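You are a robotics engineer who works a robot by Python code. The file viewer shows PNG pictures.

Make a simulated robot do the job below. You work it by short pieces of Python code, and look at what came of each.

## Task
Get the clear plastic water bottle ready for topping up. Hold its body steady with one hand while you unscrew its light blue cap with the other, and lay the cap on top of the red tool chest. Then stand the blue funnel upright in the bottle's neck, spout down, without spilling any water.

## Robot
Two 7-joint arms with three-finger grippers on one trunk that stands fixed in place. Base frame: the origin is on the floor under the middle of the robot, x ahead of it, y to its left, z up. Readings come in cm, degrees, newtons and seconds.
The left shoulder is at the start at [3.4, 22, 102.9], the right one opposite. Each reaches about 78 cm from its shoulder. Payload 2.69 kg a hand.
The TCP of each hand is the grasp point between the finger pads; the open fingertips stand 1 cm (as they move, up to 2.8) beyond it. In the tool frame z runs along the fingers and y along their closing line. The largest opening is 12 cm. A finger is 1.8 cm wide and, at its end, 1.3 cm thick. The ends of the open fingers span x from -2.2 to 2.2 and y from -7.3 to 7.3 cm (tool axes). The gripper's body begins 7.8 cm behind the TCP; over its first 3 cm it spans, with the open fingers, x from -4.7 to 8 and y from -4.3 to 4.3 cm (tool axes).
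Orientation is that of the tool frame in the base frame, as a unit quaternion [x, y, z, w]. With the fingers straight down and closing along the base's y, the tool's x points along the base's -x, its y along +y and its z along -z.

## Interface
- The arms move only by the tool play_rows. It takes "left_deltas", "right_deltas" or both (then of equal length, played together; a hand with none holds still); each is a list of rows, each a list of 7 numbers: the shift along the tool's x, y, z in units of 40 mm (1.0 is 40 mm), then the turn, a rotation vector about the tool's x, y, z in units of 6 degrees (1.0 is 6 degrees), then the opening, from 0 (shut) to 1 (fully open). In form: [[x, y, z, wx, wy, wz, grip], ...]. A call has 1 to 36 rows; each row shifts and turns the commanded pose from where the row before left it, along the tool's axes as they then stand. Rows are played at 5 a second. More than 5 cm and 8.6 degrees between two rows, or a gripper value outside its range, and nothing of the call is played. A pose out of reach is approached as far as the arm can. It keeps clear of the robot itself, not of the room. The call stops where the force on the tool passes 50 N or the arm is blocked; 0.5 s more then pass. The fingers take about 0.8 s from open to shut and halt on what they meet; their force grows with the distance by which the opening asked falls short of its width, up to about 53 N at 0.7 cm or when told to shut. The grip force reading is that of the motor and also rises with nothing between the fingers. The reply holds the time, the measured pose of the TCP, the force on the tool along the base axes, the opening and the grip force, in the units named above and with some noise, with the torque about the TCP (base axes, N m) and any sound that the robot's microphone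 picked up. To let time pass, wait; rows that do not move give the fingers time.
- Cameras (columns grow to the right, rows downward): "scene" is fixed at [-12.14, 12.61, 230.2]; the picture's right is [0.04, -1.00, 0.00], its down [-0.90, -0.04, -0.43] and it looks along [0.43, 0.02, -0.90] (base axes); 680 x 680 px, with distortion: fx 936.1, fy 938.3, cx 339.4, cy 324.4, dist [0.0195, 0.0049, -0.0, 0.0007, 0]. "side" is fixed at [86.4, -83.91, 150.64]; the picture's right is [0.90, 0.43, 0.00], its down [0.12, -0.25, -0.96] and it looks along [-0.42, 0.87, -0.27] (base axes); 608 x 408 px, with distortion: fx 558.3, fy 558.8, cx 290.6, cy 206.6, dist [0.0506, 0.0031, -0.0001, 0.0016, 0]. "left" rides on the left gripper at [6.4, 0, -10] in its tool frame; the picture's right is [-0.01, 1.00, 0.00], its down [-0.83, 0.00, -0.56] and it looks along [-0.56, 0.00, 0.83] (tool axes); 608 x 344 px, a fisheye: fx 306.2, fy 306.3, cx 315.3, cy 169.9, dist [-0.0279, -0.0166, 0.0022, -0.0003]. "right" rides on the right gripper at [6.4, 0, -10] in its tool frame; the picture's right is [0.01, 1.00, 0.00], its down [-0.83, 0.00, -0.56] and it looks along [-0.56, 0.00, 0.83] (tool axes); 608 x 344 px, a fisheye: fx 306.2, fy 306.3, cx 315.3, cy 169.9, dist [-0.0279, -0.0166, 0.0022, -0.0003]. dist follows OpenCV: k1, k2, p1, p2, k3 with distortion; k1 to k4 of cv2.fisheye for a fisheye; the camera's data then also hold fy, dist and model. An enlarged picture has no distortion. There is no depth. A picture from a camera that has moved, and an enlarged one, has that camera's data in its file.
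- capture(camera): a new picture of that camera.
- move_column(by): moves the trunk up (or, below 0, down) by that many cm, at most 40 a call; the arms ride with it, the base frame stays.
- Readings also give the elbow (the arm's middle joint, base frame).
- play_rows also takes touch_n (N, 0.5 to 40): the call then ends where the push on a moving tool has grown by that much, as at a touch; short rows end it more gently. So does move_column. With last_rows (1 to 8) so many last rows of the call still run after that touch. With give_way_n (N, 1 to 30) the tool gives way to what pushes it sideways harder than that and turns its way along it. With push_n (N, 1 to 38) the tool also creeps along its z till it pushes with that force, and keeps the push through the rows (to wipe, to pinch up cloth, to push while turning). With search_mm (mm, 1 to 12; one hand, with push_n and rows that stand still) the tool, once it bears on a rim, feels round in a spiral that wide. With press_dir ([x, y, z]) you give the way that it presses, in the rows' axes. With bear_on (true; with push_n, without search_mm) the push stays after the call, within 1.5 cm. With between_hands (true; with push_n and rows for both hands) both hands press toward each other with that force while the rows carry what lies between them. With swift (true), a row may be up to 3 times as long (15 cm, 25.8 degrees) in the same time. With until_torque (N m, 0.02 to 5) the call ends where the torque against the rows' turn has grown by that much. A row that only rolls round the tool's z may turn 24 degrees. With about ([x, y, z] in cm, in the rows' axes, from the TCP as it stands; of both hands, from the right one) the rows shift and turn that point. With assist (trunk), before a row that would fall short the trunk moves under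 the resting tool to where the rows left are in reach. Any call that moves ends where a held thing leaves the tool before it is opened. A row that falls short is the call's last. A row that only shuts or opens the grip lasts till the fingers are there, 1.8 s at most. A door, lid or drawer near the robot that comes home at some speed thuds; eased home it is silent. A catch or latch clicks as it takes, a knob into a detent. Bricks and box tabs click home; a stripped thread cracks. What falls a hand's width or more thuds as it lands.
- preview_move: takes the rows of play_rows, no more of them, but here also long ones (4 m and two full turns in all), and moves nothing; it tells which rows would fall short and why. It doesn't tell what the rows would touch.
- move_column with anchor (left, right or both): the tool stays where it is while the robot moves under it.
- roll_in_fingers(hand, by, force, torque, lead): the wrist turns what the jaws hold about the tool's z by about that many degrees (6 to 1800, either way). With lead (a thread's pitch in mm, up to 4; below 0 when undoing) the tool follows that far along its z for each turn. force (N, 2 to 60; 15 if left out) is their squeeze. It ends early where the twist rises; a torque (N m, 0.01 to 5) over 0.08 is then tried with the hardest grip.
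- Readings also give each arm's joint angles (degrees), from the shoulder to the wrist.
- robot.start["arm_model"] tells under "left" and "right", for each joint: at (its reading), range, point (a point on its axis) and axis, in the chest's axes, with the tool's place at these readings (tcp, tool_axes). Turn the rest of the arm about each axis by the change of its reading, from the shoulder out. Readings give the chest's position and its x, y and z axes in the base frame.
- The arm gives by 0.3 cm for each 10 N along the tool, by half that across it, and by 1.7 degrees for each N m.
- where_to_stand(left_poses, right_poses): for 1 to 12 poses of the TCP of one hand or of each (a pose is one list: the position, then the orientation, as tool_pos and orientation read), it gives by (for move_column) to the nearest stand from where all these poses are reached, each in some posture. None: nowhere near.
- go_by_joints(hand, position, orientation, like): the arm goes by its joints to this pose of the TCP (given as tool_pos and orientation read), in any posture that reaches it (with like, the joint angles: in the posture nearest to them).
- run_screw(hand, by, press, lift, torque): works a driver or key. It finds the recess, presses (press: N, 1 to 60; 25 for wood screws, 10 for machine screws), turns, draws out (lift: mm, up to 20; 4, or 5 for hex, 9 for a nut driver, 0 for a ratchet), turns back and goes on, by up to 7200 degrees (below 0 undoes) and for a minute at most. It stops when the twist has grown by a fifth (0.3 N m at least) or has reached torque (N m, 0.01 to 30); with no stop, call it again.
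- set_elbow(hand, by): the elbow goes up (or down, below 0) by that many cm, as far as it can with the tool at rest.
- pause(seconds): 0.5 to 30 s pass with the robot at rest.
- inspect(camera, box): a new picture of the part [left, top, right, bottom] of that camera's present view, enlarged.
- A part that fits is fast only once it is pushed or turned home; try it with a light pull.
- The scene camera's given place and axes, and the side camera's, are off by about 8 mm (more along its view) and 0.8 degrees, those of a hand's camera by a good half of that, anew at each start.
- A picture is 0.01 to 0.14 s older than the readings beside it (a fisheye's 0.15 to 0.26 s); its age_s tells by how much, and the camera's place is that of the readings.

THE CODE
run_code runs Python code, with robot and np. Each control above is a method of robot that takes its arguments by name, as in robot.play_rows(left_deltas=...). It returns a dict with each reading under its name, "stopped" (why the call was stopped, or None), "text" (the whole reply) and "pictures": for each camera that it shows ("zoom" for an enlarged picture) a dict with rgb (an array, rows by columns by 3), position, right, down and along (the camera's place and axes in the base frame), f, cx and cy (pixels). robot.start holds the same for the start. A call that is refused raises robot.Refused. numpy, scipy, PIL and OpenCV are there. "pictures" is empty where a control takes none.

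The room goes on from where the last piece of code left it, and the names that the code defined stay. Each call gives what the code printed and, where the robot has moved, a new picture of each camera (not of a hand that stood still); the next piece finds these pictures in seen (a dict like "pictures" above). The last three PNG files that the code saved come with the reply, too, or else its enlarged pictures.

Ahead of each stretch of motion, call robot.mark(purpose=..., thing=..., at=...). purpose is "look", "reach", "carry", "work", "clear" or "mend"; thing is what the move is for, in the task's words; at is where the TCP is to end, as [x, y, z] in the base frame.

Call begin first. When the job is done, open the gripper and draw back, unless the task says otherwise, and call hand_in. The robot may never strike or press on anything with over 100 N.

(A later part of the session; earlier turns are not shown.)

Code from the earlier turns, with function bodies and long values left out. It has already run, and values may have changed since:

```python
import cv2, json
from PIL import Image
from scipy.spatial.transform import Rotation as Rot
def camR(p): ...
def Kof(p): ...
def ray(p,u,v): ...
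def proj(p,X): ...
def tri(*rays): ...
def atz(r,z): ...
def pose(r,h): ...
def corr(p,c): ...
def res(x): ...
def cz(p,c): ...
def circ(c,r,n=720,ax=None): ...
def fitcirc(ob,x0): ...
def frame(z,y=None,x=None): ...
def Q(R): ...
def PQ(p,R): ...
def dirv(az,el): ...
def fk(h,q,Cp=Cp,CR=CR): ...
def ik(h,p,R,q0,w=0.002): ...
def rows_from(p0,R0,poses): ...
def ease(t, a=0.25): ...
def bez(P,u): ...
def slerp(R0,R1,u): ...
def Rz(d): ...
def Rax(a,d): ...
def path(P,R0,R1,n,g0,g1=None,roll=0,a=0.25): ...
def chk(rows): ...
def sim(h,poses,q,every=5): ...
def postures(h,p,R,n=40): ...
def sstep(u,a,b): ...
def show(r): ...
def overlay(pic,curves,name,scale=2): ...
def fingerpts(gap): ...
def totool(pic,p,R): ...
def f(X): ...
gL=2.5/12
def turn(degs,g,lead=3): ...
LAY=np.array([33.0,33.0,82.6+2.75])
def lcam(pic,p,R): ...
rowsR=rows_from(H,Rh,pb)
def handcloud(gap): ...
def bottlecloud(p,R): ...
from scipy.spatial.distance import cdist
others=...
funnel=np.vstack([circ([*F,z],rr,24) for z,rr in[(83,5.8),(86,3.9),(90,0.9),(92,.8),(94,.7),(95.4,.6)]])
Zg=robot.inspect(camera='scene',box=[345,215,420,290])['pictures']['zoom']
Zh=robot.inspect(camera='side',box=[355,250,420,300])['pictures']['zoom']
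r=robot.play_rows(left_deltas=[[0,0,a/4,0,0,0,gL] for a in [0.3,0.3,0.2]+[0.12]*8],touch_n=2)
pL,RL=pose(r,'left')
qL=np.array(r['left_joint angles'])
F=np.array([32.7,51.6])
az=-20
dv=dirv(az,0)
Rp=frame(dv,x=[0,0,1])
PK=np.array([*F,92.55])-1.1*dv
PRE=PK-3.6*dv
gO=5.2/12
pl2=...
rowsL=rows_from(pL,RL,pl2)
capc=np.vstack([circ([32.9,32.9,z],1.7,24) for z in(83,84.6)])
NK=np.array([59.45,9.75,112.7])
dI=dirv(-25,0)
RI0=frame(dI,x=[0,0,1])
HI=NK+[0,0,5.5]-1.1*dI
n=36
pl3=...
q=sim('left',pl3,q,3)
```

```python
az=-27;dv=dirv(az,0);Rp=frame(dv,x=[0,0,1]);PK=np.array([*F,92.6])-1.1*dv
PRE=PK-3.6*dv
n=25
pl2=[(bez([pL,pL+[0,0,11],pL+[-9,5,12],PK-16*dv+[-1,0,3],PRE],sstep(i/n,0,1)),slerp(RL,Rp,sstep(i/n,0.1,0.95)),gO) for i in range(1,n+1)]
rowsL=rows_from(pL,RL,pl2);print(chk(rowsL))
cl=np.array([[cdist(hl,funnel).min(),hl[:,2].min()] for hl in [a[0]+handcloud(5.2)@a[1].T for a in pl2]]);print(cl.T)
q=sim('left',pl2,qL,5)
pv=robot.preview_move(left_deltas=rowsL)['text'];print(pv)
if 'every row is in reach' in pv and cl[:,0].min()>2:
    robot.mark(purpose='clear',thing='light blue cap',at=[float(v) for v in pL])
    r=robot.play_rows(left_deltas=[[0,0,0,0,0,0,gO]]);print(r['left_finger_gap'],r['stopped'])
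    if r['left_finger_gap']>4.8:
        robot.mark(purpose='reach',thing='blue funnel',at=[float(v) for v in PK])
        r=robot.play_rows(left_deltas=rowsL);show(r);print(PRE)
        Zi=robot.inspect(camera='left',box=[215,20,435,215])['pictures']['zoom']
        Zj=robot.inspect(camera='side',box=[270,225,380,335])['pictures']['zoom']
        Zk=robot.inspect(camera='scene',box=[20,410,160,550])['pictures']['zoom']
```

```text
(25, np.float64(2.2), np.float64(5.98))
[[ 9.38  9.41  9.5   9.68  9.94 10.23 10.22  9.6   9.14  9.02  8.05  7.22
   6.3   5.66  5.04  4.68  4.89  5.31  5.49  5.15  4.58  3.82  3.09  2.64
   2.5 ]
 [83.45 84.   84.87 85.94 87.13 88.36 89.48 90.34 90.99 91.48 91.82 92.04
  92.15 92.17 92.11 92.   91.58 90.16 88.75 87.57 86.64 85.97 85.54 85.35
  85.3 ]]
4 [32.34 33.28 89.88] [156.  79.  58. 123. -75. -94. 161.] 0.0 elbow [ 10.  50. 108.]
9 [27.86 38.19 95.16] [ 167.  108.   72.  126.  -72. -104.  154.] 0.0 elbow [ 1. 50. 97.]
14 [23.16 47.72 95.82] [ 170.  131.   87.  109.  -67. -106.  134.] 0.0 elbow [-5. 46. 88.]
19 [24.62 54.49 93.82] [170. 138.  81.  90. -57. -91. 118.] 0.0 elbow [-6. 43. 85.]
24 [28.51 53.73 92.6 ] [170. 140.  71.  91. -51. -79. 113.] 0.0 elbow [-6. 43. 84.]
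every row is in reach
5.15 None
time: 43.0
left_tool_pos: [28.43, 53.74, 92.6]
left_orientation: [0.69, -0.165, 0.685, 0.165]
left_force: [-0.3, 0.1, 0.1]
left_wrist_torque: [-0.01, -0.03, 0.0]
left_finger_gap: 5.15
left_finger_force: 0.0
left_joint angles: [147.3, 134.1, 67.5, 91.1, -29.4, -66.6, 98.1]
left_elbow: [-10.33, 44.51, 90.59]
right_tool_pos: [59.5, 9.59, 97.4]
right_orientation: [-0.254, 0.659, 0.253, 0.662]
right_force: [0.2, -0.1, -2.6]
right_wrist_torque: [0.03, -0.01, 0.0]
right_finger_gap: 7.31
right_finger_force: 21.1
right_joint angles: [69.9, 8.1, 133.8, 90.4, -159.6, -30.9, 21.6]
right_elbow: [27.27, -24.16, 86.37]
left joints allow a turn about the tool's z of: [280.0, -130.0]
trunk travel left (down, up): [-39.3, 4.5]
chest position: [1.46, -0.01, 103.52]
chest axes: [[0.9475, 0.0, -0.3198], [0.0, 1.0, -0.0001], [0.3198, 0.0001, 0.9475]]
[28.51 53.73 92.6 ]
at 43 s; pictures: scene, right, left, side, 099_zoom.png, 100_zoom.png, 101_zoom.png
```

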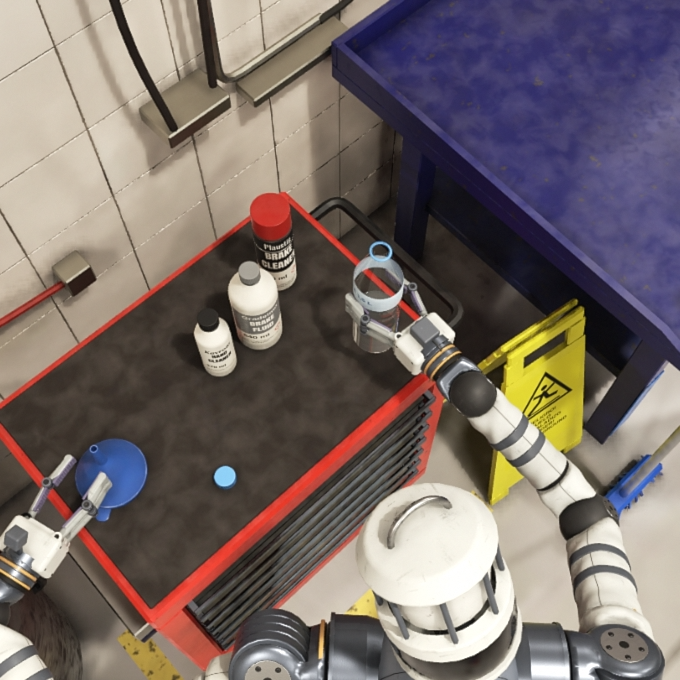

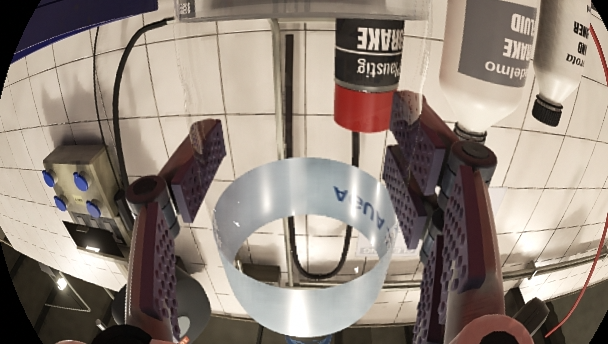

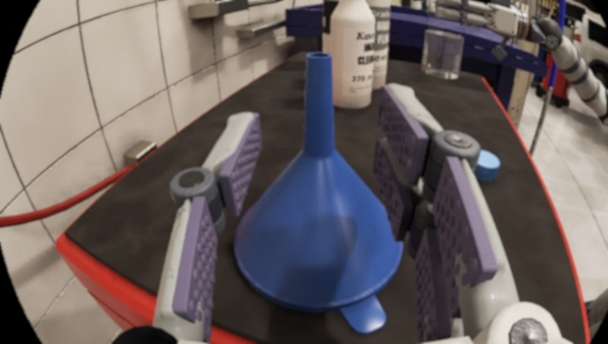

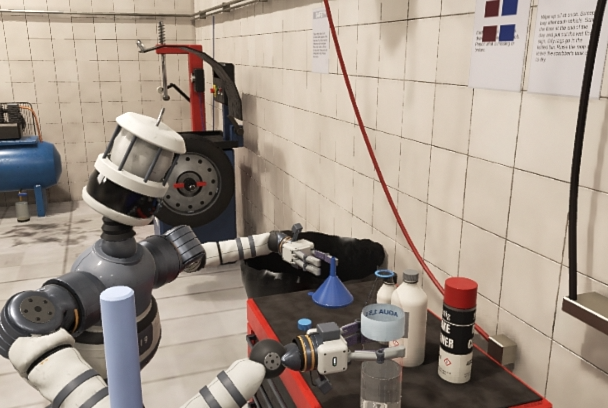

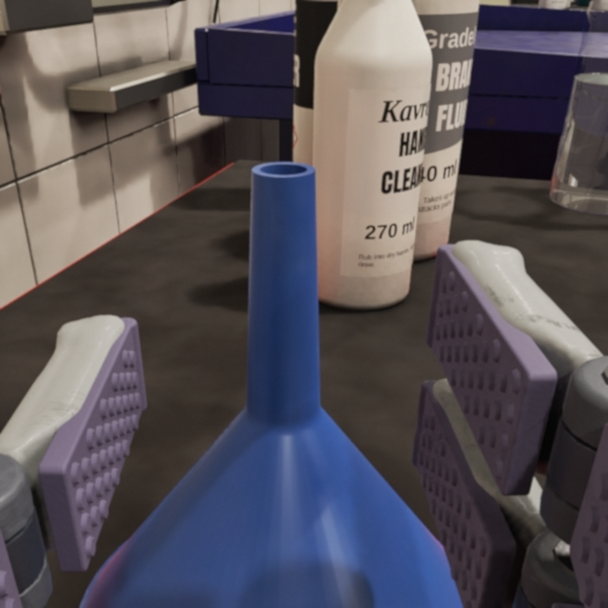

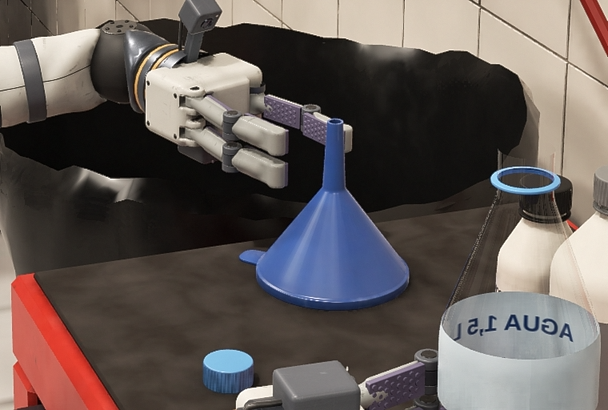

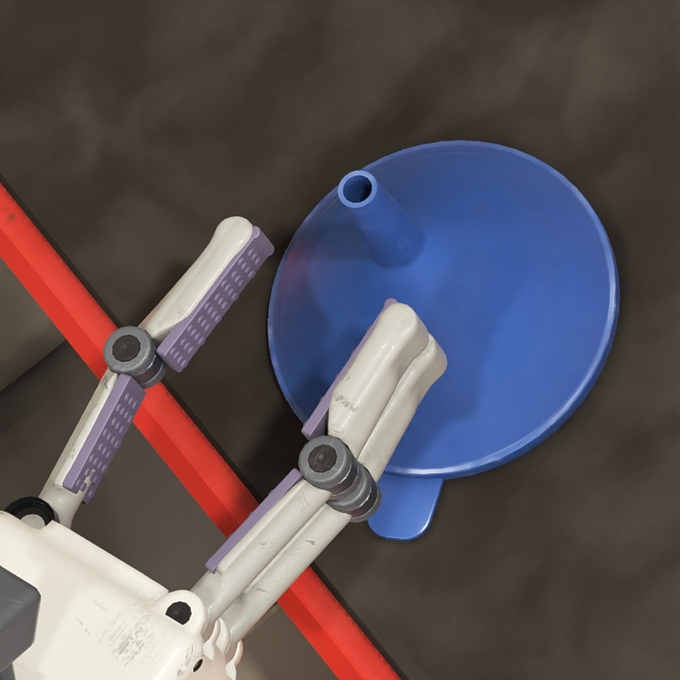

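```python
pL,RL=pose(r,'left')
zi=lcam(Zi,pL,RL);zj=cz(Zj,'side');zk=cz(Zk,'scene')
tip,e=tri(ray(zi,283,170),ray(zj,335,121),ray(zk,357,189));print(tip,e,RL.T@(tip-pL))
root,e=tri(ray(zi,284,409),ray(zj,334,189));print(root,e,RL.T@(root-pL))
for nm,uvv in [('tipL',(252,170)),('tipR',(315,170)),('rootL',(247,407)),('rootR',(321,407)),('coneL',(130,541)),('coneR',(438,541))]:
    o,dd=ray(zi,*uvv);nn=tip-o;nn[2]=0;print(nm,RL.T@(o+dd*((tip-o)@nn)/(dd@nn)-pL))
g=2.68;fp=pL+np.array([[2.2,g,2.65],[-2.2,g,2.65],[.9,-g,2.65],[-.9,-g,2.65]])@RL.T
print(proj(zi,fp),proj(zj,fp),proj(zk,fp))
zg=cz(Zg,'scene');zh=cz(Zh,'side')
ring,e=tri(ray(zg,323,329),ray(zh,279,188));print('ring',ring,e)
for nm,uvv in [('neckL',(218,120)),('neckR',(345,125))]:
    o,dd=ray(zh,*uvv);nn=ring-o;nn[2]=0;print(nm,o+dd*((ring-o)@nn)/(dd@nn))
```

```text
[32.72 51.61 95.59] [0.17, 0.1, 0.1] [ 3.02 -0.05  4.77]
[32.91 51.47 90.26] [0.15, 0.15] [-2.31 -0.01  5.04]
tipL [ 3.16 -0.73  4.78]
tipR [3.15 0.45 4.76]
rootL [-2.01 -0.97  4.82]
rootR [-2.    0.71  4.79]
coneL [-6.05 -4.14  4.9 ]
coneR [-5.99  3.84  4.75]
[[449.79 255.63]
 [422.41 466.96]
 [144.94 328.34]
 [154.73 413.95]] [[288.34 129.76]
 [287.33 184.85]
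 [342.42 130.54]
 [341.85 152.69]] [[393.31 293.7 ]
 [424.9  337.12]
 [263.07 225.53]
 [277.45 244.06]]
ring [ 59.46   9.64 111.19] [0.01, 0.01]
neckL [ 58.09   9.24 112.72]
neckR [ 60.78  10.02 112.79]
at 43 s; pictures: none, as the robot has not moved
```

```python
pp=path([PRE,PRE+3.7*dv],Rp,Rp,5,gO,3.2/12)
gF=1.0/12
rows=rows_from(PRE,Rp,pp)+[[0,0,0,0,0,0,2.4/12],[0,0,0,0,0,0,gF]]
r=robot.play_rows(left_deltas=rows);show(r)
Zi2=robot.inspect(camera='left',box=[215,20,435,215])['pictures']['zoom']
Zj2=robot.inspect(camera='side',box=[295,243,375,315])['pictures']['zoom']
```

```text
time: 45.3
left_tool_pos: [31.78, 51.93, 92.54]
left_orientation: [0.687, -0.164, 0.688, 0.167]
left_force: [-0.2, -0.3, 2.8]
left_mean force: [-0.13, -0.18, 1.23]
left_wrist_torque: [-0.1, 0.03, 0.01]
left_finger_gap: 1.76
left_finger_force: 34.2
left_joint angles: [149.2, 131.8, 62.8, 94.2, -29.0, -60.0, 97.9]
left_elbow: [-8.94, 45.47, 90.55]
right_tool_pos: [59.5, 9.59, 97.4]
right_orientation: [-0.256, 0.658, 0.255, 0.661]
right_force: [-0.1, 1.1, -2.1]
right_mean force: [0.21, 0.38, -2.37]
right_wrist_torque: [0.04, -0.01, 0.04]
right_finger_gap: 7.31
right_finger_force: 20.7
right_joint angles: [69.9, 8.1, 133.8, 90.4, -159.6, -30.9, 21.6]
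right_elbow: [27.27, -24.16, 86.37]
left joints allow a turn about the tool's z of: [280.0, -130.0]
trunk travel left (down, up): [-39.3, 4.5]
chest position: [1.46, -0.02, 103.52]
chest axes: [[0.9475, 0.0, -0.3198], [0.0, 1.0, 0.0], [0.3198, 0.0, 0.9475]]
at 45 s; pictures: scene, left, side, 104_zoom.png, 105_zoom.png
```

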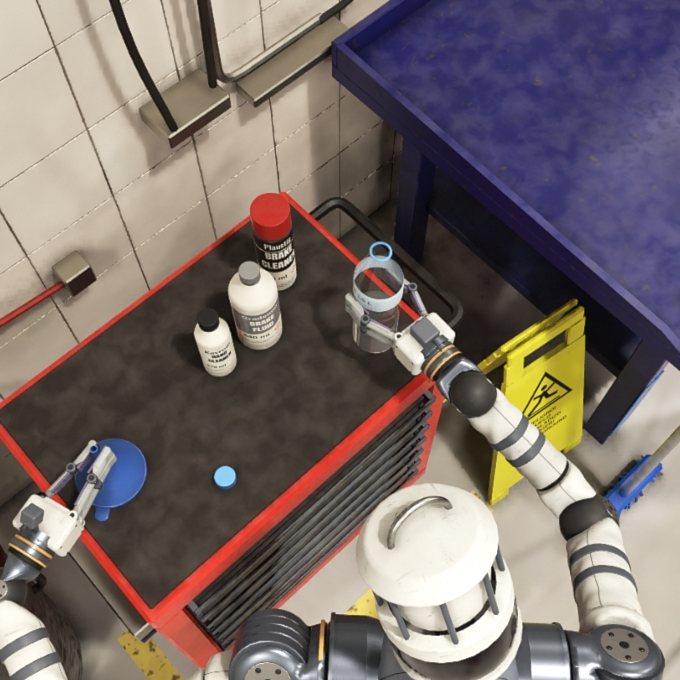

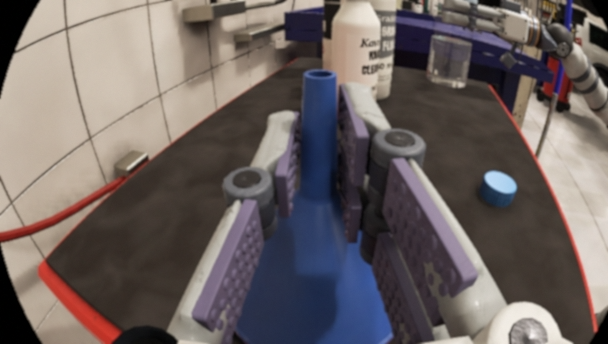

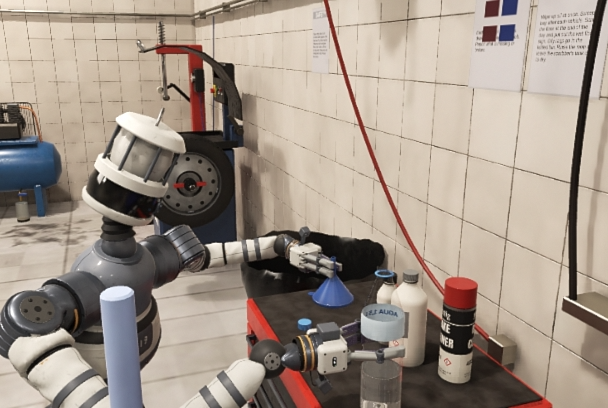

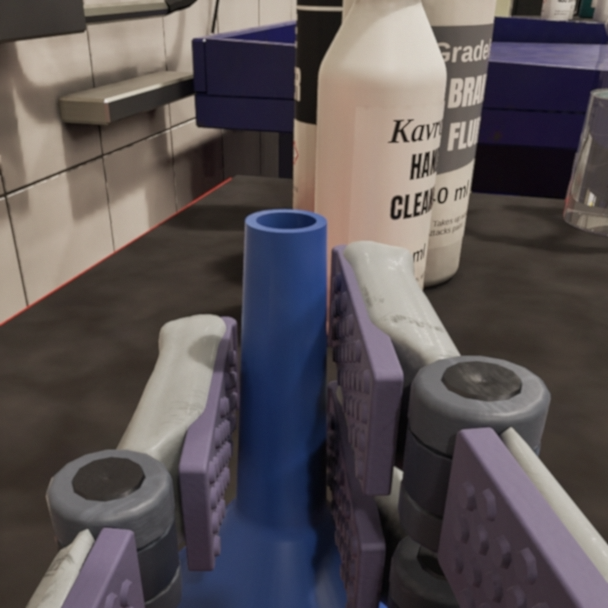

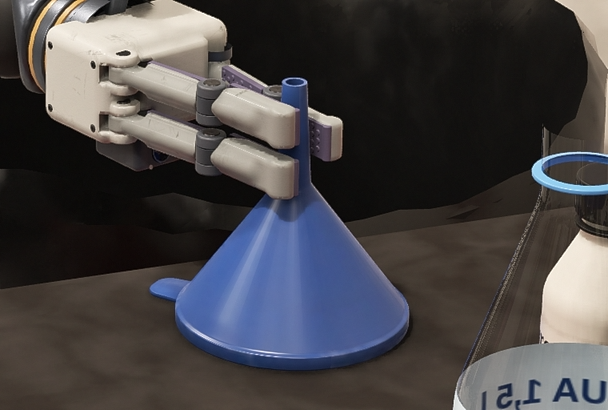

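```python
NK=np.array([59.45,9.63,112.75])
PK=PRE+3.7*dv
robot.mark(purpose='carry',thing='blue funnel',at=[float(v) for v in NK+[0,0,2.4]-1.1*dv])
UP=PK+[0.3,-0.5,6]
r=robot.play_rows(left_deltas=rows_from(PK,Rp,path([PK,PK+[0,0,3],UP],Rp,Rp,6,gF)));show(r)
Zi3=robot.inspect(camera='left',box=[215,20,435,215])['pictures']['zoom']
Zj3=robot.inspect(camera='side',box=[295,223,375,295])['pictures']['zoom']
Zk3=robot.inspect(camera='scene',box=[20,400,160,540])['pictures']['zoom']
rU=r;picU=seen['left']
```

```text
time: 47.0
left_tool_pos: [32.07, 51.66, 98.51]
left_orientation: [0.686, -0.163, 0.689, 0.167]
left_force: [0.4, -0.5, -0.2]
left_wrist_torque: [0.02, 0.03, 0.0]
left_finger_gap: 1.76
left_finger_force: 34.3
left_joint angles: [144.8, 128.9, 72.9, 98.8, -29.6, -57.6, 107.5]
left_elbow: [-9.05, 46.45, 92.59]
right_tool_pos: [59.5, 9.6, 97.4]
right_orientation: [-0.255, 0.659, 0.254, 0.66]
right_force: [0.2, 0.6, -2.7]
right_wrist_torque: [0.0, 0.03, -0.01]
right_finger_gap: 7.31
right_finger_force: 21.2
right_joint angles: [70.1, 8.1, 133.9, 90.6, -159.6, -31.2, 21.6]
right_elbow: [27.85, -23.96, 86.21]
left joints allow a turn about the tool's z of: [290.0, -130.0]
trunk travel left (down, up): [-39.3, 4.5]
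chest position: [1.7, 0.07, 103.5]
chest axes: [[0.9465, 0.0, -0.3228], [0.0, 1.0, -0.0001], [0.3228, 0.0001, 0.9465]]
at 47 s; pictures: scene, right, left, side, 108_zoom.png, 109_zoom.png, 110_zoom.png
```

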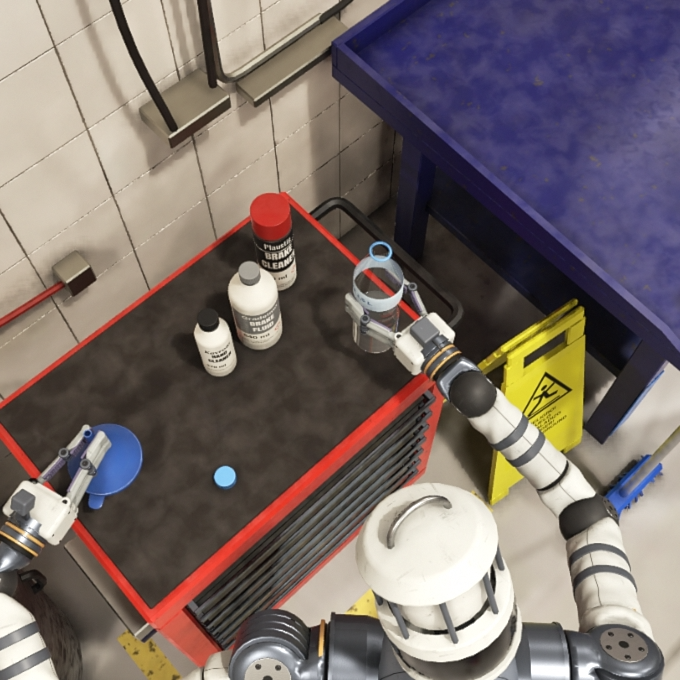

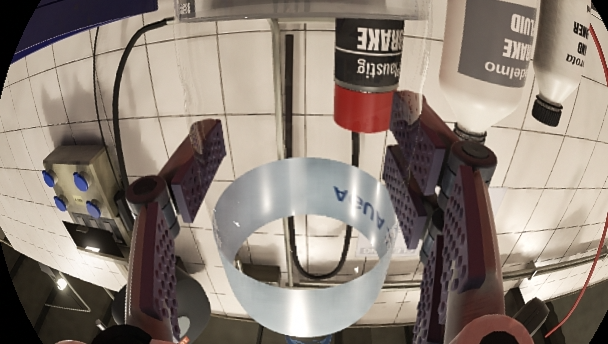

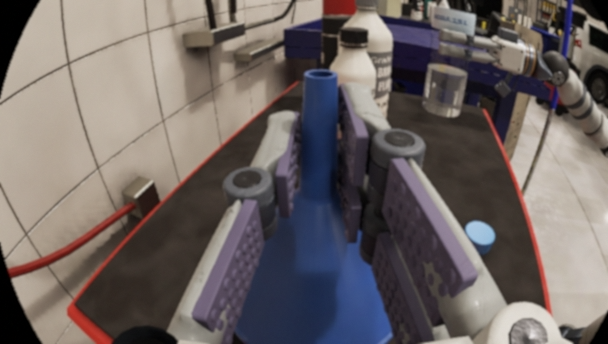

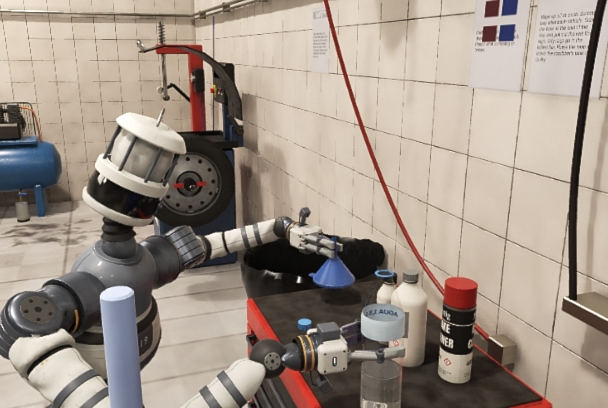

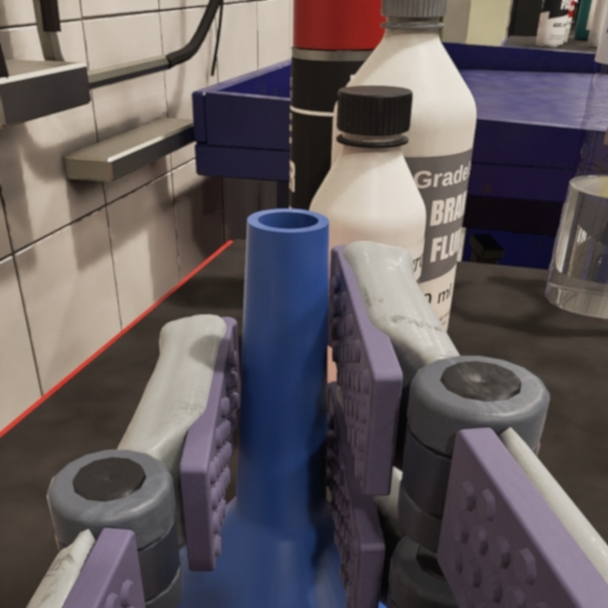

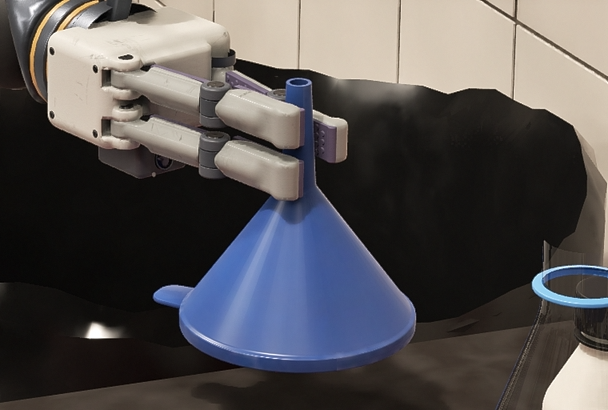

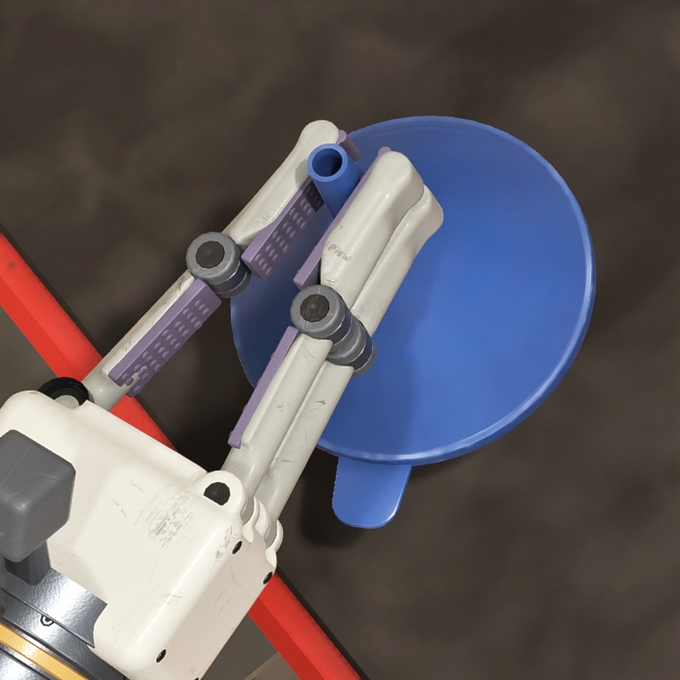

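```python
pL,RL=pose(r,'left');qL=np.array(r['left_joint angles'])
zj=cz(Zj3,'side');zk=cz(Zk3,'scene')
tip,e=tri(ray(zj,298.5,82),ray(zk,327.5,161));print(tip,e,RL.T@(tip-pL))
rim,e=fitcirc([(zj,[(179,326),(298,372),(416,328)]),(zk,[(595,280),(385,465)])],[33,51,89,5.8]);print(rim,e,RL.T@(rim[:3]-pL))
tipT=np.array([3.0,0,1.05])
funT=np.vstack([circ([x,0,1.05],rr,24,[1,0,0]) for x,rr in[(3,.9),(-2.3,.9),(-5.5,3.3),(-8.8,5.8),(-9.7,5.8)]]+[[[-9.6,3,-6.2]]])
RI=Rp@Rz(180);HI=NK+[0,0,2.0]-RI@tipT;print(HI)
n=32
pl3=[(bez([UP,UP+[0,-4,13],HI+[-14,10,3],HI+[-2,1,2.5],HI],sstep(i/n,0,1)),Rp@Rz(180*float(ease((i/n-0.02)/0.82,0.14))),gF) for i in range(1,n+1)]
rowsL=rows_from(UP,Rp,pl3);print(chk(rowsL))
pR,RR=pose(r,'right');hr=pR+handcloud(7.3)@RR.T;bc=bottlecloud(pR,RR)
for a in pl3[1::2]:
    hl=a[0]+handcloud(1.8)@a[1].T;fl=a[0]+funT@a[1].T;al=np.vstack([hl,fl])
    print(a[0],np.array([cdist(al,others).min(),cdist(al,bc).min(),cdist(al,hr).min(),al[:,2].min()]))
q=sim('left',pl3,qL,4)
print(robot.preview_move(left_deltas=rowsL)['text'])
```

```text
[ 33.01  51.09 101.52] [0.0, 0.0] [3.   0.1  1.11]
[33.1  51.32 88.98  5.77] [0.8 0.2 0.1 0.2 0.5] [-9.53 -0.21  1.02]
[ 58.51  10.11 117.75]
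(32, np.float64(3.18), np.float64(7.98))
[32.12 51.37 99.14] [16.41 39.3  38.49 89.24]
[ 32.23  50.66 100.72] [16.22 39.44 38.49 90.02]
[ 32.72  48.95 103.25] [15.34 39.17 37.96 91.97]
[ 33.94  45.71 106.53] [12.88 36.34 35.89 95.53]
[ 35.97  41.18 109.85] [ 9.54 31.95 32.01 99.98]
[ 38.52  36.15 112.67] [  8.34  27.23  27.79 104.7 ]
[ 41.42  31.01 114.98] [ 10.1   22.4   23.74 109.49]
[ 44.51  26.06 116.77] [ 11.32  17.5   20.28 111.04]
[ 47.64  21.55 118.03] [ 14.25  12.51  17.59 110.27]
[ 50.64  17.67 118.78] [ 15.72   8.28  15.12 109.28]
[ 53.38  14.56 119.07] [ 14.55   5.23  12.37 108.56]
[ 55.69  12.26 118.95] [ 13.79   3.41   9.5  108.22]
[ 57.27  10.93 118.56] [ 12.38   2.85   8.04 108.03]
[ 58.08  10.36 118.14] [ 12.18   2.46   7.24 107.64]
[ 58.42  10.15 117.85] [ 12.12   2.21   6.84 107.35]
[ 58.51  10.11 117.75] [ 12.09   2.09   6.72 107.25]
3 [ 32.23  50.66 100.72] [146. 129.  76. 102. -33. -57. 102.] 0.0 elbow [-9. 46. 93.]
7 [ 33.94  45.71 106.53] [150. 126.  81. 113. -44. -51.  89.] 0.0 elbow [-7. 47. 93.]
11 [ 38.52  36.15 112.67] [148. 112.  85. 126. -65. -35.  90.] 0.0 elbow [-3. 50. 97.]
15 [ 44.51  26.06 116.77] [ 146.   89.   86.  129. -105.  -30.  106.] 0.0 elbow [  6.  51. 105.]
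19 [ 50.64  17.67 118.78] [ 144.   67.   84.  121. -130.  -33.  102.] 0.0 elbow [ 15.  48. 111.]
23 [ 55.69  12.26 118.95] [ 145.   52.   78.  111. -141.  -32.   84.] 0.0 elbow [ 20.  43. 114.]
27 [ 58.08  10.36 118.14] [ 143.   47.   76.  106. -146.  -31.   80.] 0.0 elbow [ 22.  41. 115.]
31 [ 58.51  10.11 117.75] [ 142.   46.   77.  105. -147.  -31.   81.] 0.0 elbow [ 22.  41. 114.]
every row is in reach
at 47 s; pictures: scene, side
```

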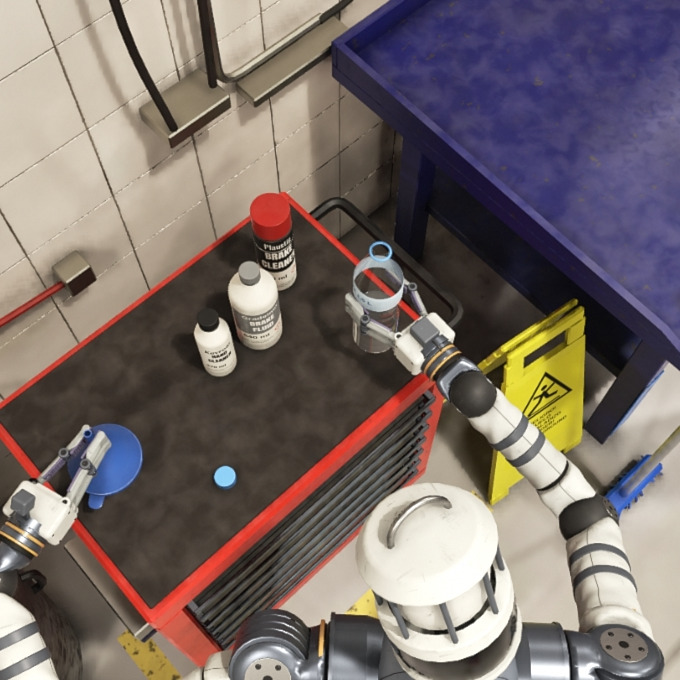

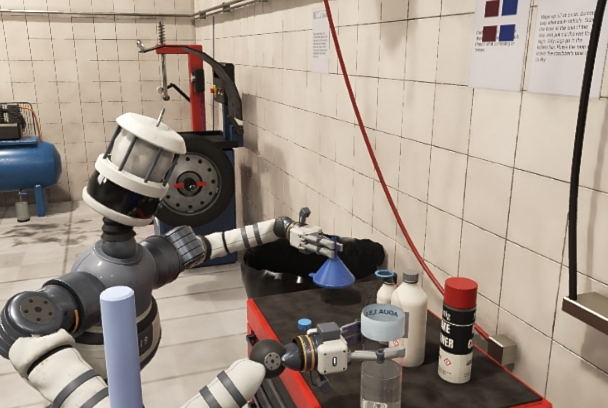

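```python
r=robot.play_rows(left_deltas=rowsL);show(r)
Zi4=robot.inspect(camera='left',box=[235,0,405,150])['pictures']['zoom']
Zj4=robot.inspect(camera='side',box=[310,170,470,300])['pictures']['zoom']
Zk4=robot.inspect(camera='scene',box=[320,150,450,280])['pictures']['zoom']
```

```text
time: 53.6
left_tool_pos: [58.55, 10.23, 117.53]
left_orientation: [0.163, 0.687, -0.166, 0.688]
left_force: [0.4, 0.2, 0.1]
left_wrist_torque: [0.03, 0.03, 0.0]
left_finger_gap: 1.76
left_finger_force: 49.8
left_joint angles: [139.6, 47.0, 78.8, 105.6, -147.4, -31.2, 79.3]
left_elbow: [22.41, 41.61, 113.61]
right_tool_pos: [59.5, 9.59, 97.4]
right_orientation: [-0.254, 0.659, 0.254, 0.661]
right_force: [0.4, -0.6, -1.2]
right_wrist_torque: [-0.01, 0.04, -0.02]
right_finger_gap: 7.31
right_finger_force: 21.6
right_joint angles: [69.9, 8.1, 133.8, 90.4, -159.6, -31.0, 21.6]
right_elbow: [27.19, -24.12, 86.05]
left joints allow a turn about the tool's z of: [280.0, -140.0]
trunk travel left (down, up): [-39.3, 4.5]
chest position: [1.47, 0.15, 103.63]
chest axes: [[0.9475, 0.0, -0.3199], [0.0, 1.0, -0.0001], [0.3199, 0.0001, 0.9475]]
at 54 s; pictures: scene, right, left, side, 115_zoom.png, 116_zoom.png, 117_zoom.png
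```

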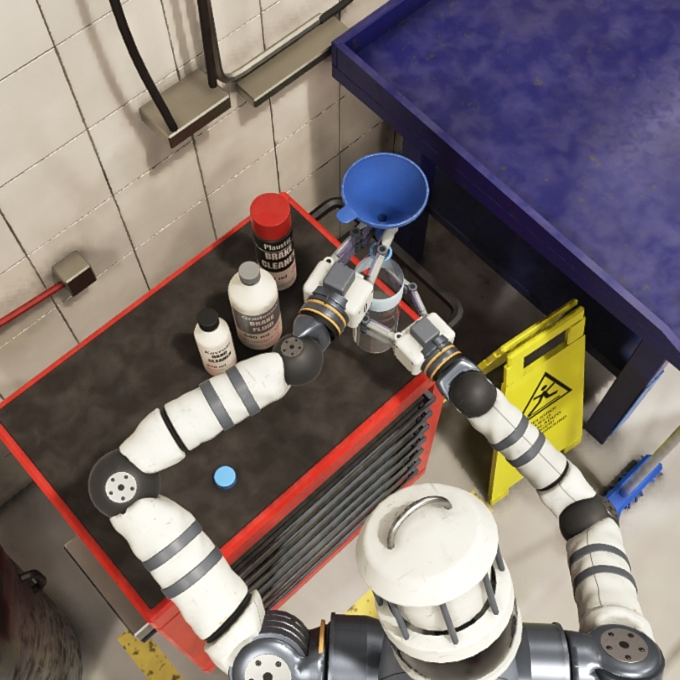

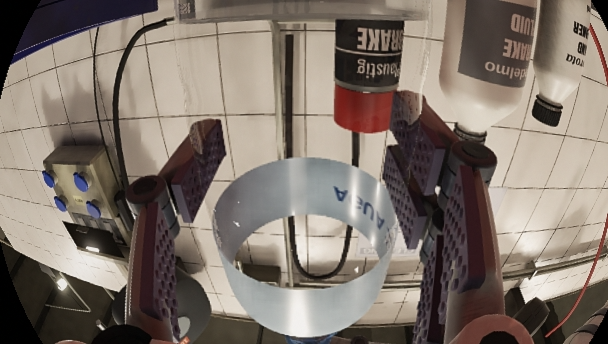

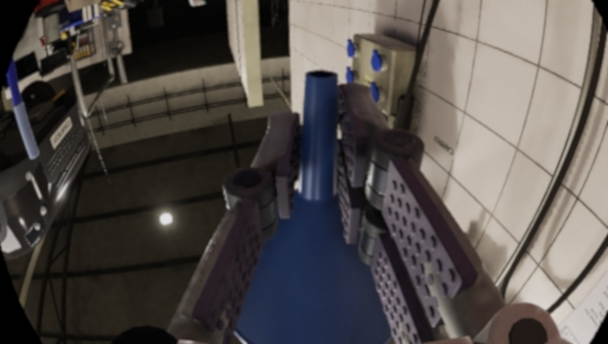

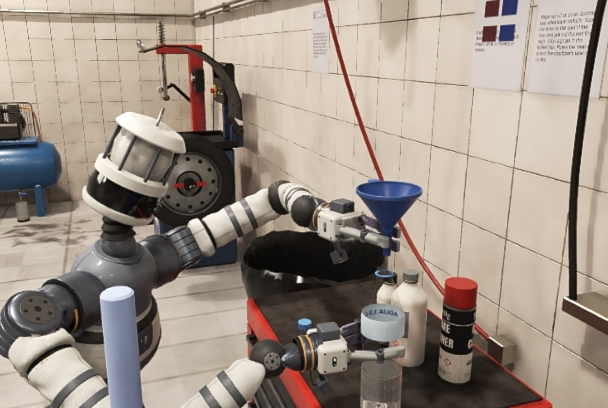

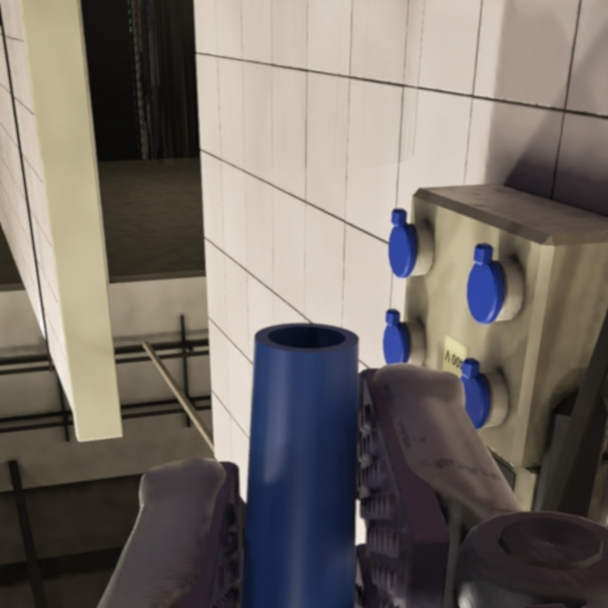

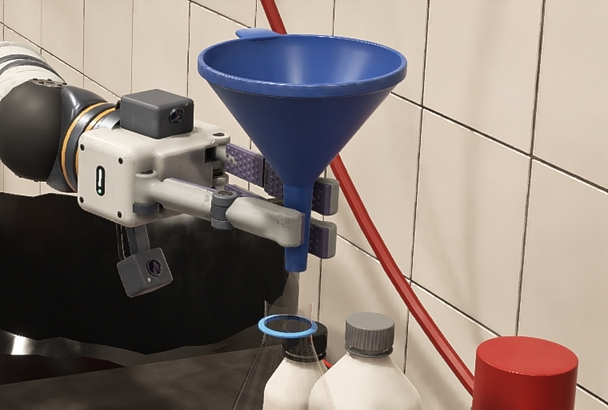

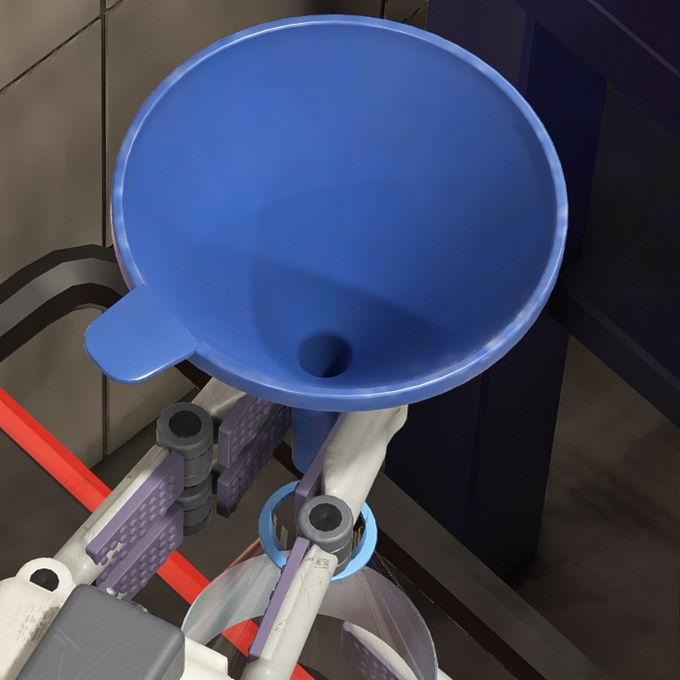

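```python
pL,RL=pose(r,'left')
zj=cz(Zj4,'side');zk=cz(Zk4,'scene')
root,e=tri(ray(zj,298.5,183),ray(zk,325,355));print('root',root,e,RL.T@(root-pL))
rim,e=fitcirc([(zj,[(198,58),(407,62),(300,34)]),(zk,[(112,205),(568,205),(340,15),(340,394)])],[59.5,9.6,127.3,5.77]);print('rim',rim,e,RL.T@(rim[:3]-pL))
ring2,e=tri(ray(zj,288,325),ray(zk,318,528));print('ring',ring2,e)
fa=(rim[:3]-root)/np.linalg.norm(rim[:3]-root);tip=root-fa*5.3;print('tip',tip,fa,proj(zj,tip),proj(zk,tip),'from hand',pL+RL@[3,0.1,1.11])
Zj5=robot.inspect(camera='side',box=[355,238,423,288])['pictures']['zoom']
Zk5=robot.inspect(camera='scene',box=[345,200,420,275])['pictures']['zoom']
print(proj(cz(Zj5,'side'),[tip,NK,NK+[0,0,1.8],ring]),proj(cz(Zk5,'scene'),[tip,NK,NK+[0,0,1.8],ring]))
im=Zi4['rgb'][0:260,150:480].astype(float);im=np.clip((im-im[:,60:300].mean())*6+128,0,255).astype(np.uint8)
Image.fromarray(cv2.resize(im,None,fx=2,fy=2)).save('neck.png')
print(proj(lcam(Zi4,pL,RL),[tip,NK,NK+1.4*RL[:,1],NK-1.4*RL[:,1]]))
```

```text
root [ 59.69   9.76 119.8 ] [0.01, 0.01] [-2.27  0.08  1.24]
rim [ 59.54   9.67 127.19   5.75] [0.5 0.1 0.2 0.1 0.1 0.1 0.3] [-9.65 -0.09  1.16]
ring [ 59.51   9.6  111.15] [0.02, 0.02]
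tip [ 59.8    9.82 114.51] [-0.02 -0.01  1.  ] [[296.69 270.38]] [[315.37 457.05]] from hand [ 59.59   9.8  114.53]
[[290.81 146.52]
 [269.77 220.82]
 [273.18 144.92]
 [267.21 285.89]] [[320.21 339.79]
 [327.4  416.32]
 [331.71 357.44]
 [323.35 465.83]]
[[316.78 336.19]
 [288.58 172.26]
 [423.1  171.16]
 [154.23 173.37]]
at 54 s; pictures: neck.png
```

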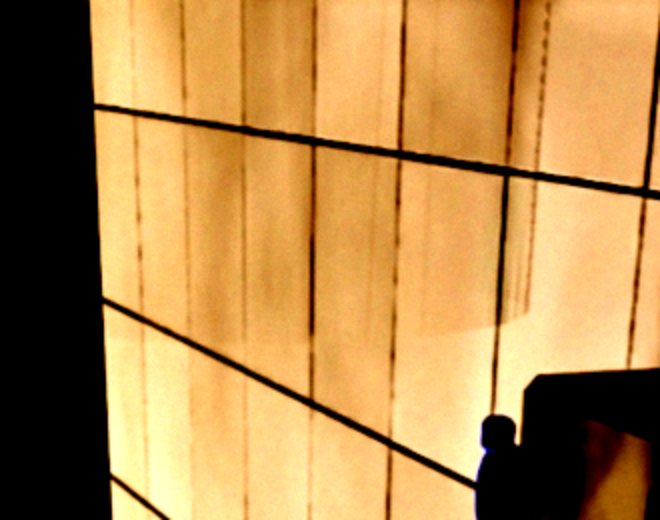

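```python
NK=np.array([59.47,9.62,112.75])
tip=np.array([59.77,9.82,114.51]);tipT=RL.T@(tip-pL);axT=RL.T@fa
rv=np.cross(fa,[0,0,1]);R2=Rot.from_rotvec(rv*0.9).as_matrix()@RL
p2=NK+[0,0,0.35]-R2@tipT;print(tipT,axT,p2)
r=robot.play_rows(left_deltas=rows_from(pL,RL,path([pL,p2],RL,R2,5,gF)));show(r)
Zi6=robot.inspect(camera='left',box=[235,0,405,150])['pictures']['zoom']
Zj6=robot.inspect(camera='side',box=[355,238,423,288])['pictures']['zoom']
Zk6=robot.inspect(camera='scene',box=[345,200,420,275])['pictures']['zoom']
pL,RL=pose(r,'left');tip=pL+RL@tipT;print(tip)
print(proj(cz(Zj6,'side'),[tip,NK+[0,0,.35],ring]),proj(cz(Zk6,'scene'),[tip+5.3*RL@axT,NK+[0,0,5.65],ring]))
```

```text
[3.02 0.2  1.27] [-1.   -0.02 -0.01] [ 58.3   10.06 116.14]
time: 55.2
left_tool_pos: [58.32, 9.99, 116.27]
left_orientation: [0.158, 0.693, -0.171, 0.682]
left_force: [0.2, 0.0, 0.8]
left_wrist_torque: [0.01, 0.0, 0.03]
left_finger_gap: 1.76
left_finger_force: 50.3
left_joint angles: [137.9, 47.4, 79.4, 107.2, -149.0, -32.5, 81.0]
left_elbow: [22.73, 41.99, 113.01]
right_tool_pos: [59.5, 9.59, 97.4]
right_orientation: [-0.254, 0.66, 0.254, 0.66]
right_force: [0.4, 0.3, -1.8]
right_wrist_torque: [-0.03, 0.01, 0.0]
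right_finger_gap: 7.31
right_finger_force: 21.3
right_joint angles: [69.9, 8.1, 133.8, 90.4, -159.6, -31.0, 21.6]
right_elbow: [27.19, -24.12, 86.05]
left joints allow a turn about the tool's z of: [280.0, -140.0]
trunk travel left (down, up): [-39.3, 4.5]
chest position: [1.46, 0.14, 103.63]
chest axes: [[0.9475, 0.0, -0.3199], [0.0, 1.0, -0.0001], [0.3199, 0.0, 0.9475]]
[ 59.48   9.55 113.23]
[[270.92 202.01]
 [271.16 206.41]
 [267.21 285.89]] [[347.56 220.77]
 [341.95 225.58]
 [323.35 465.83]]
at 55 s; pictures: scene, right, left, side, 122_zoom.png, 123_zoom.png, 124_zoom.png
```

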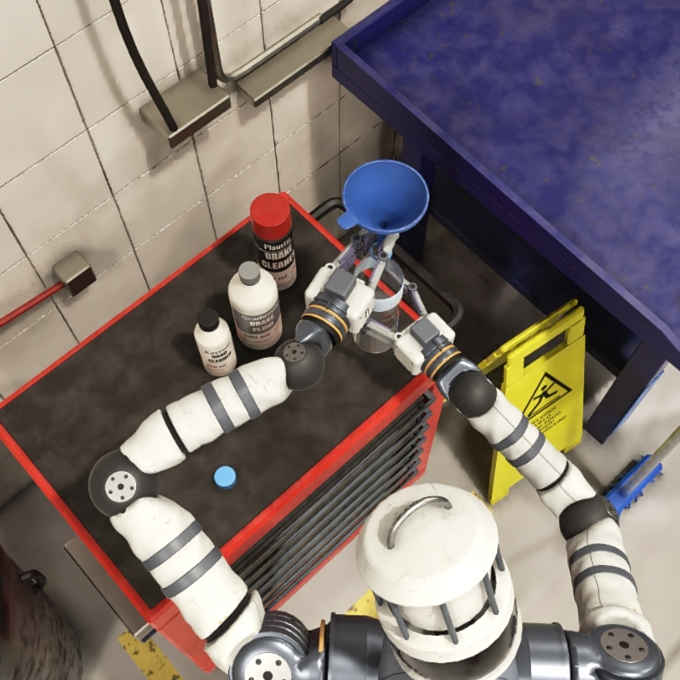

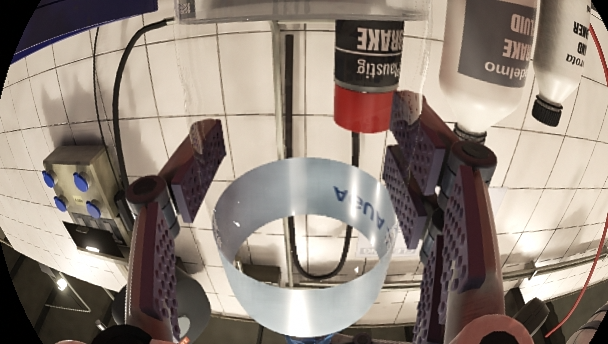

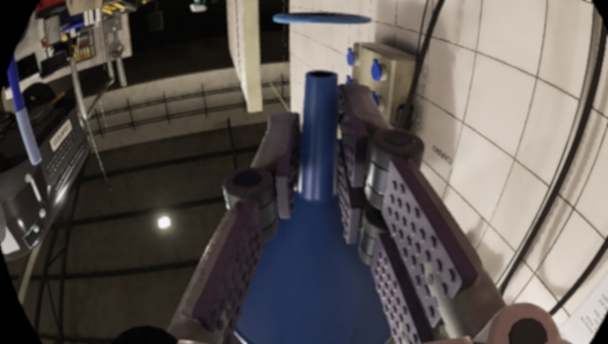

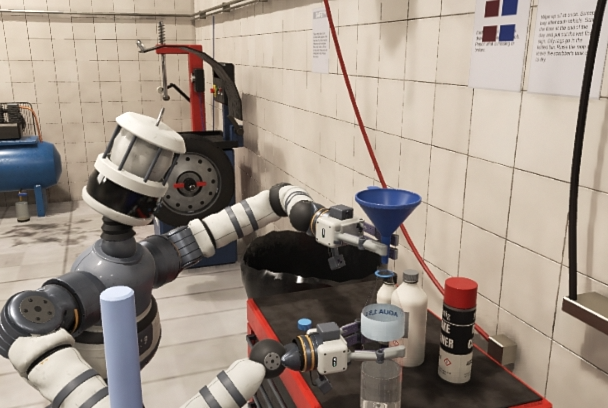

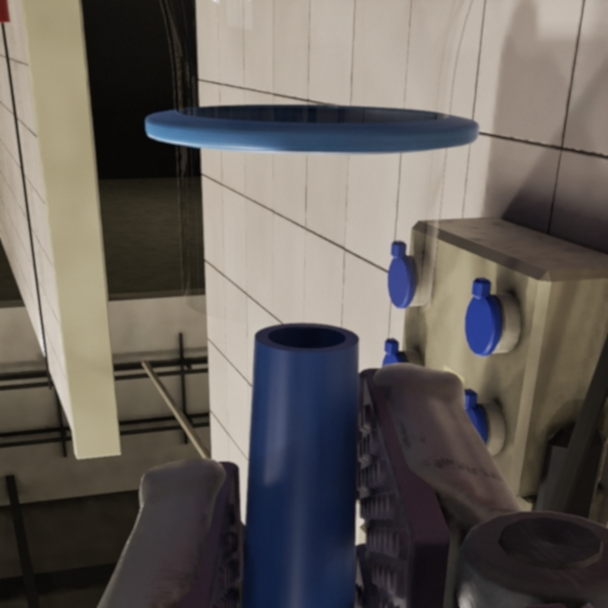

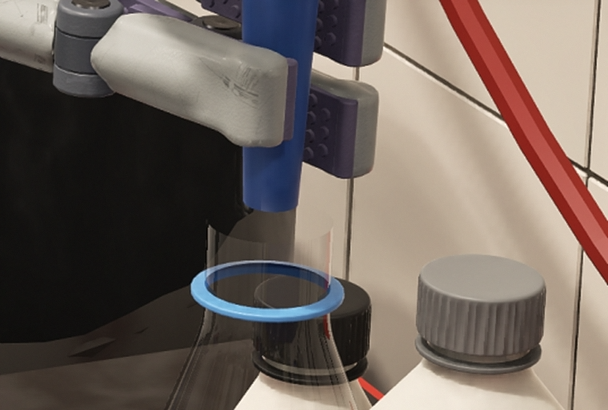

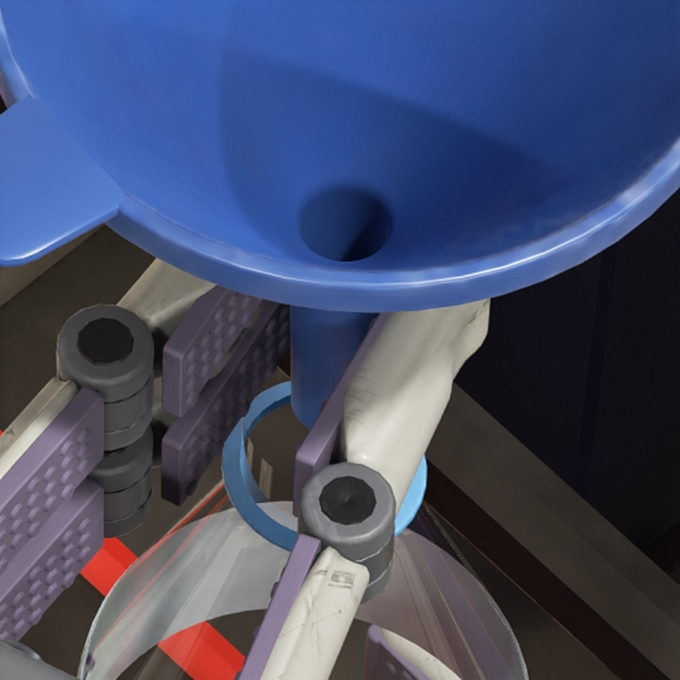

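```python
dn=RL.T@np.array([0,0,-1.])
rows=[[*[float(v) for v in (dn*a+np.array([0,0.008,0]))/4],0,0,0,gF] for a in [0.2,0.25,0.25,0.2,0.13,0.1]]
r=robot.play_rows(left_deltas=rows,touch_n=2);show(r)
Zi7=robot.inspect(camera='left',box=[235,0,405,150])['pictures']['zoom']
Zj7=robot.inspect(camera='side',box=[355,238,423,288])['pictures']['zoom']
pL,RL=pose(r,'left');tip=pL+RL@tipT;print(tip)
```

```text
time: 56.8
left_tool_pos: [58.3, 10.21, 115.02]
left_orientation: [0.157, 0.693, -0.171, 0.682]
left_force: [0.2, -0.1, 0.0]
left_wrist_torque: [0.03, 0.02, 0.04]
left_finger_gap: 1.76
left_finger_force: 50.4
left_joint angles: [135.8, 48.1, 80.1, 108.3, -151.8, -32.8, 82.3]
left_elbow: [22.86, 41.79, 112.19]
right_tool_pos: [59.5, 9.6, 97.4]
right_orientation: [-0.255, 0.659, 0.254, 0.66]
right_force: [0.2, -0.4, -1.9]
right_wrist_torque: [-0.02, 0.03, 0.02]
right_finger_gap: 7.31
right_finger_force: 21.2
right_joint angles: [69.9, 8.1, 133.8, 90.4, -159.5, -31.0, 21.6]
right_elbow: [27.19, -24.12, 86.05]
left joints allow a turn about the tool's z of: [280.0, -140.0]
trunk travel left (down, up): [-39.3, 4.5]
chest position: [1.47, 0.15, 103.63]
chest axes: [[0.9475, -0.0001, -0.3199], [0.0, 1.0, -0.0001], [0.3199, 0.0001, 0.9475]]
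[ 59.46   9.77 111.98]
at 57 s; pictures: scene, right, left, side, 127_zoom.png, 128_zoom.png
```

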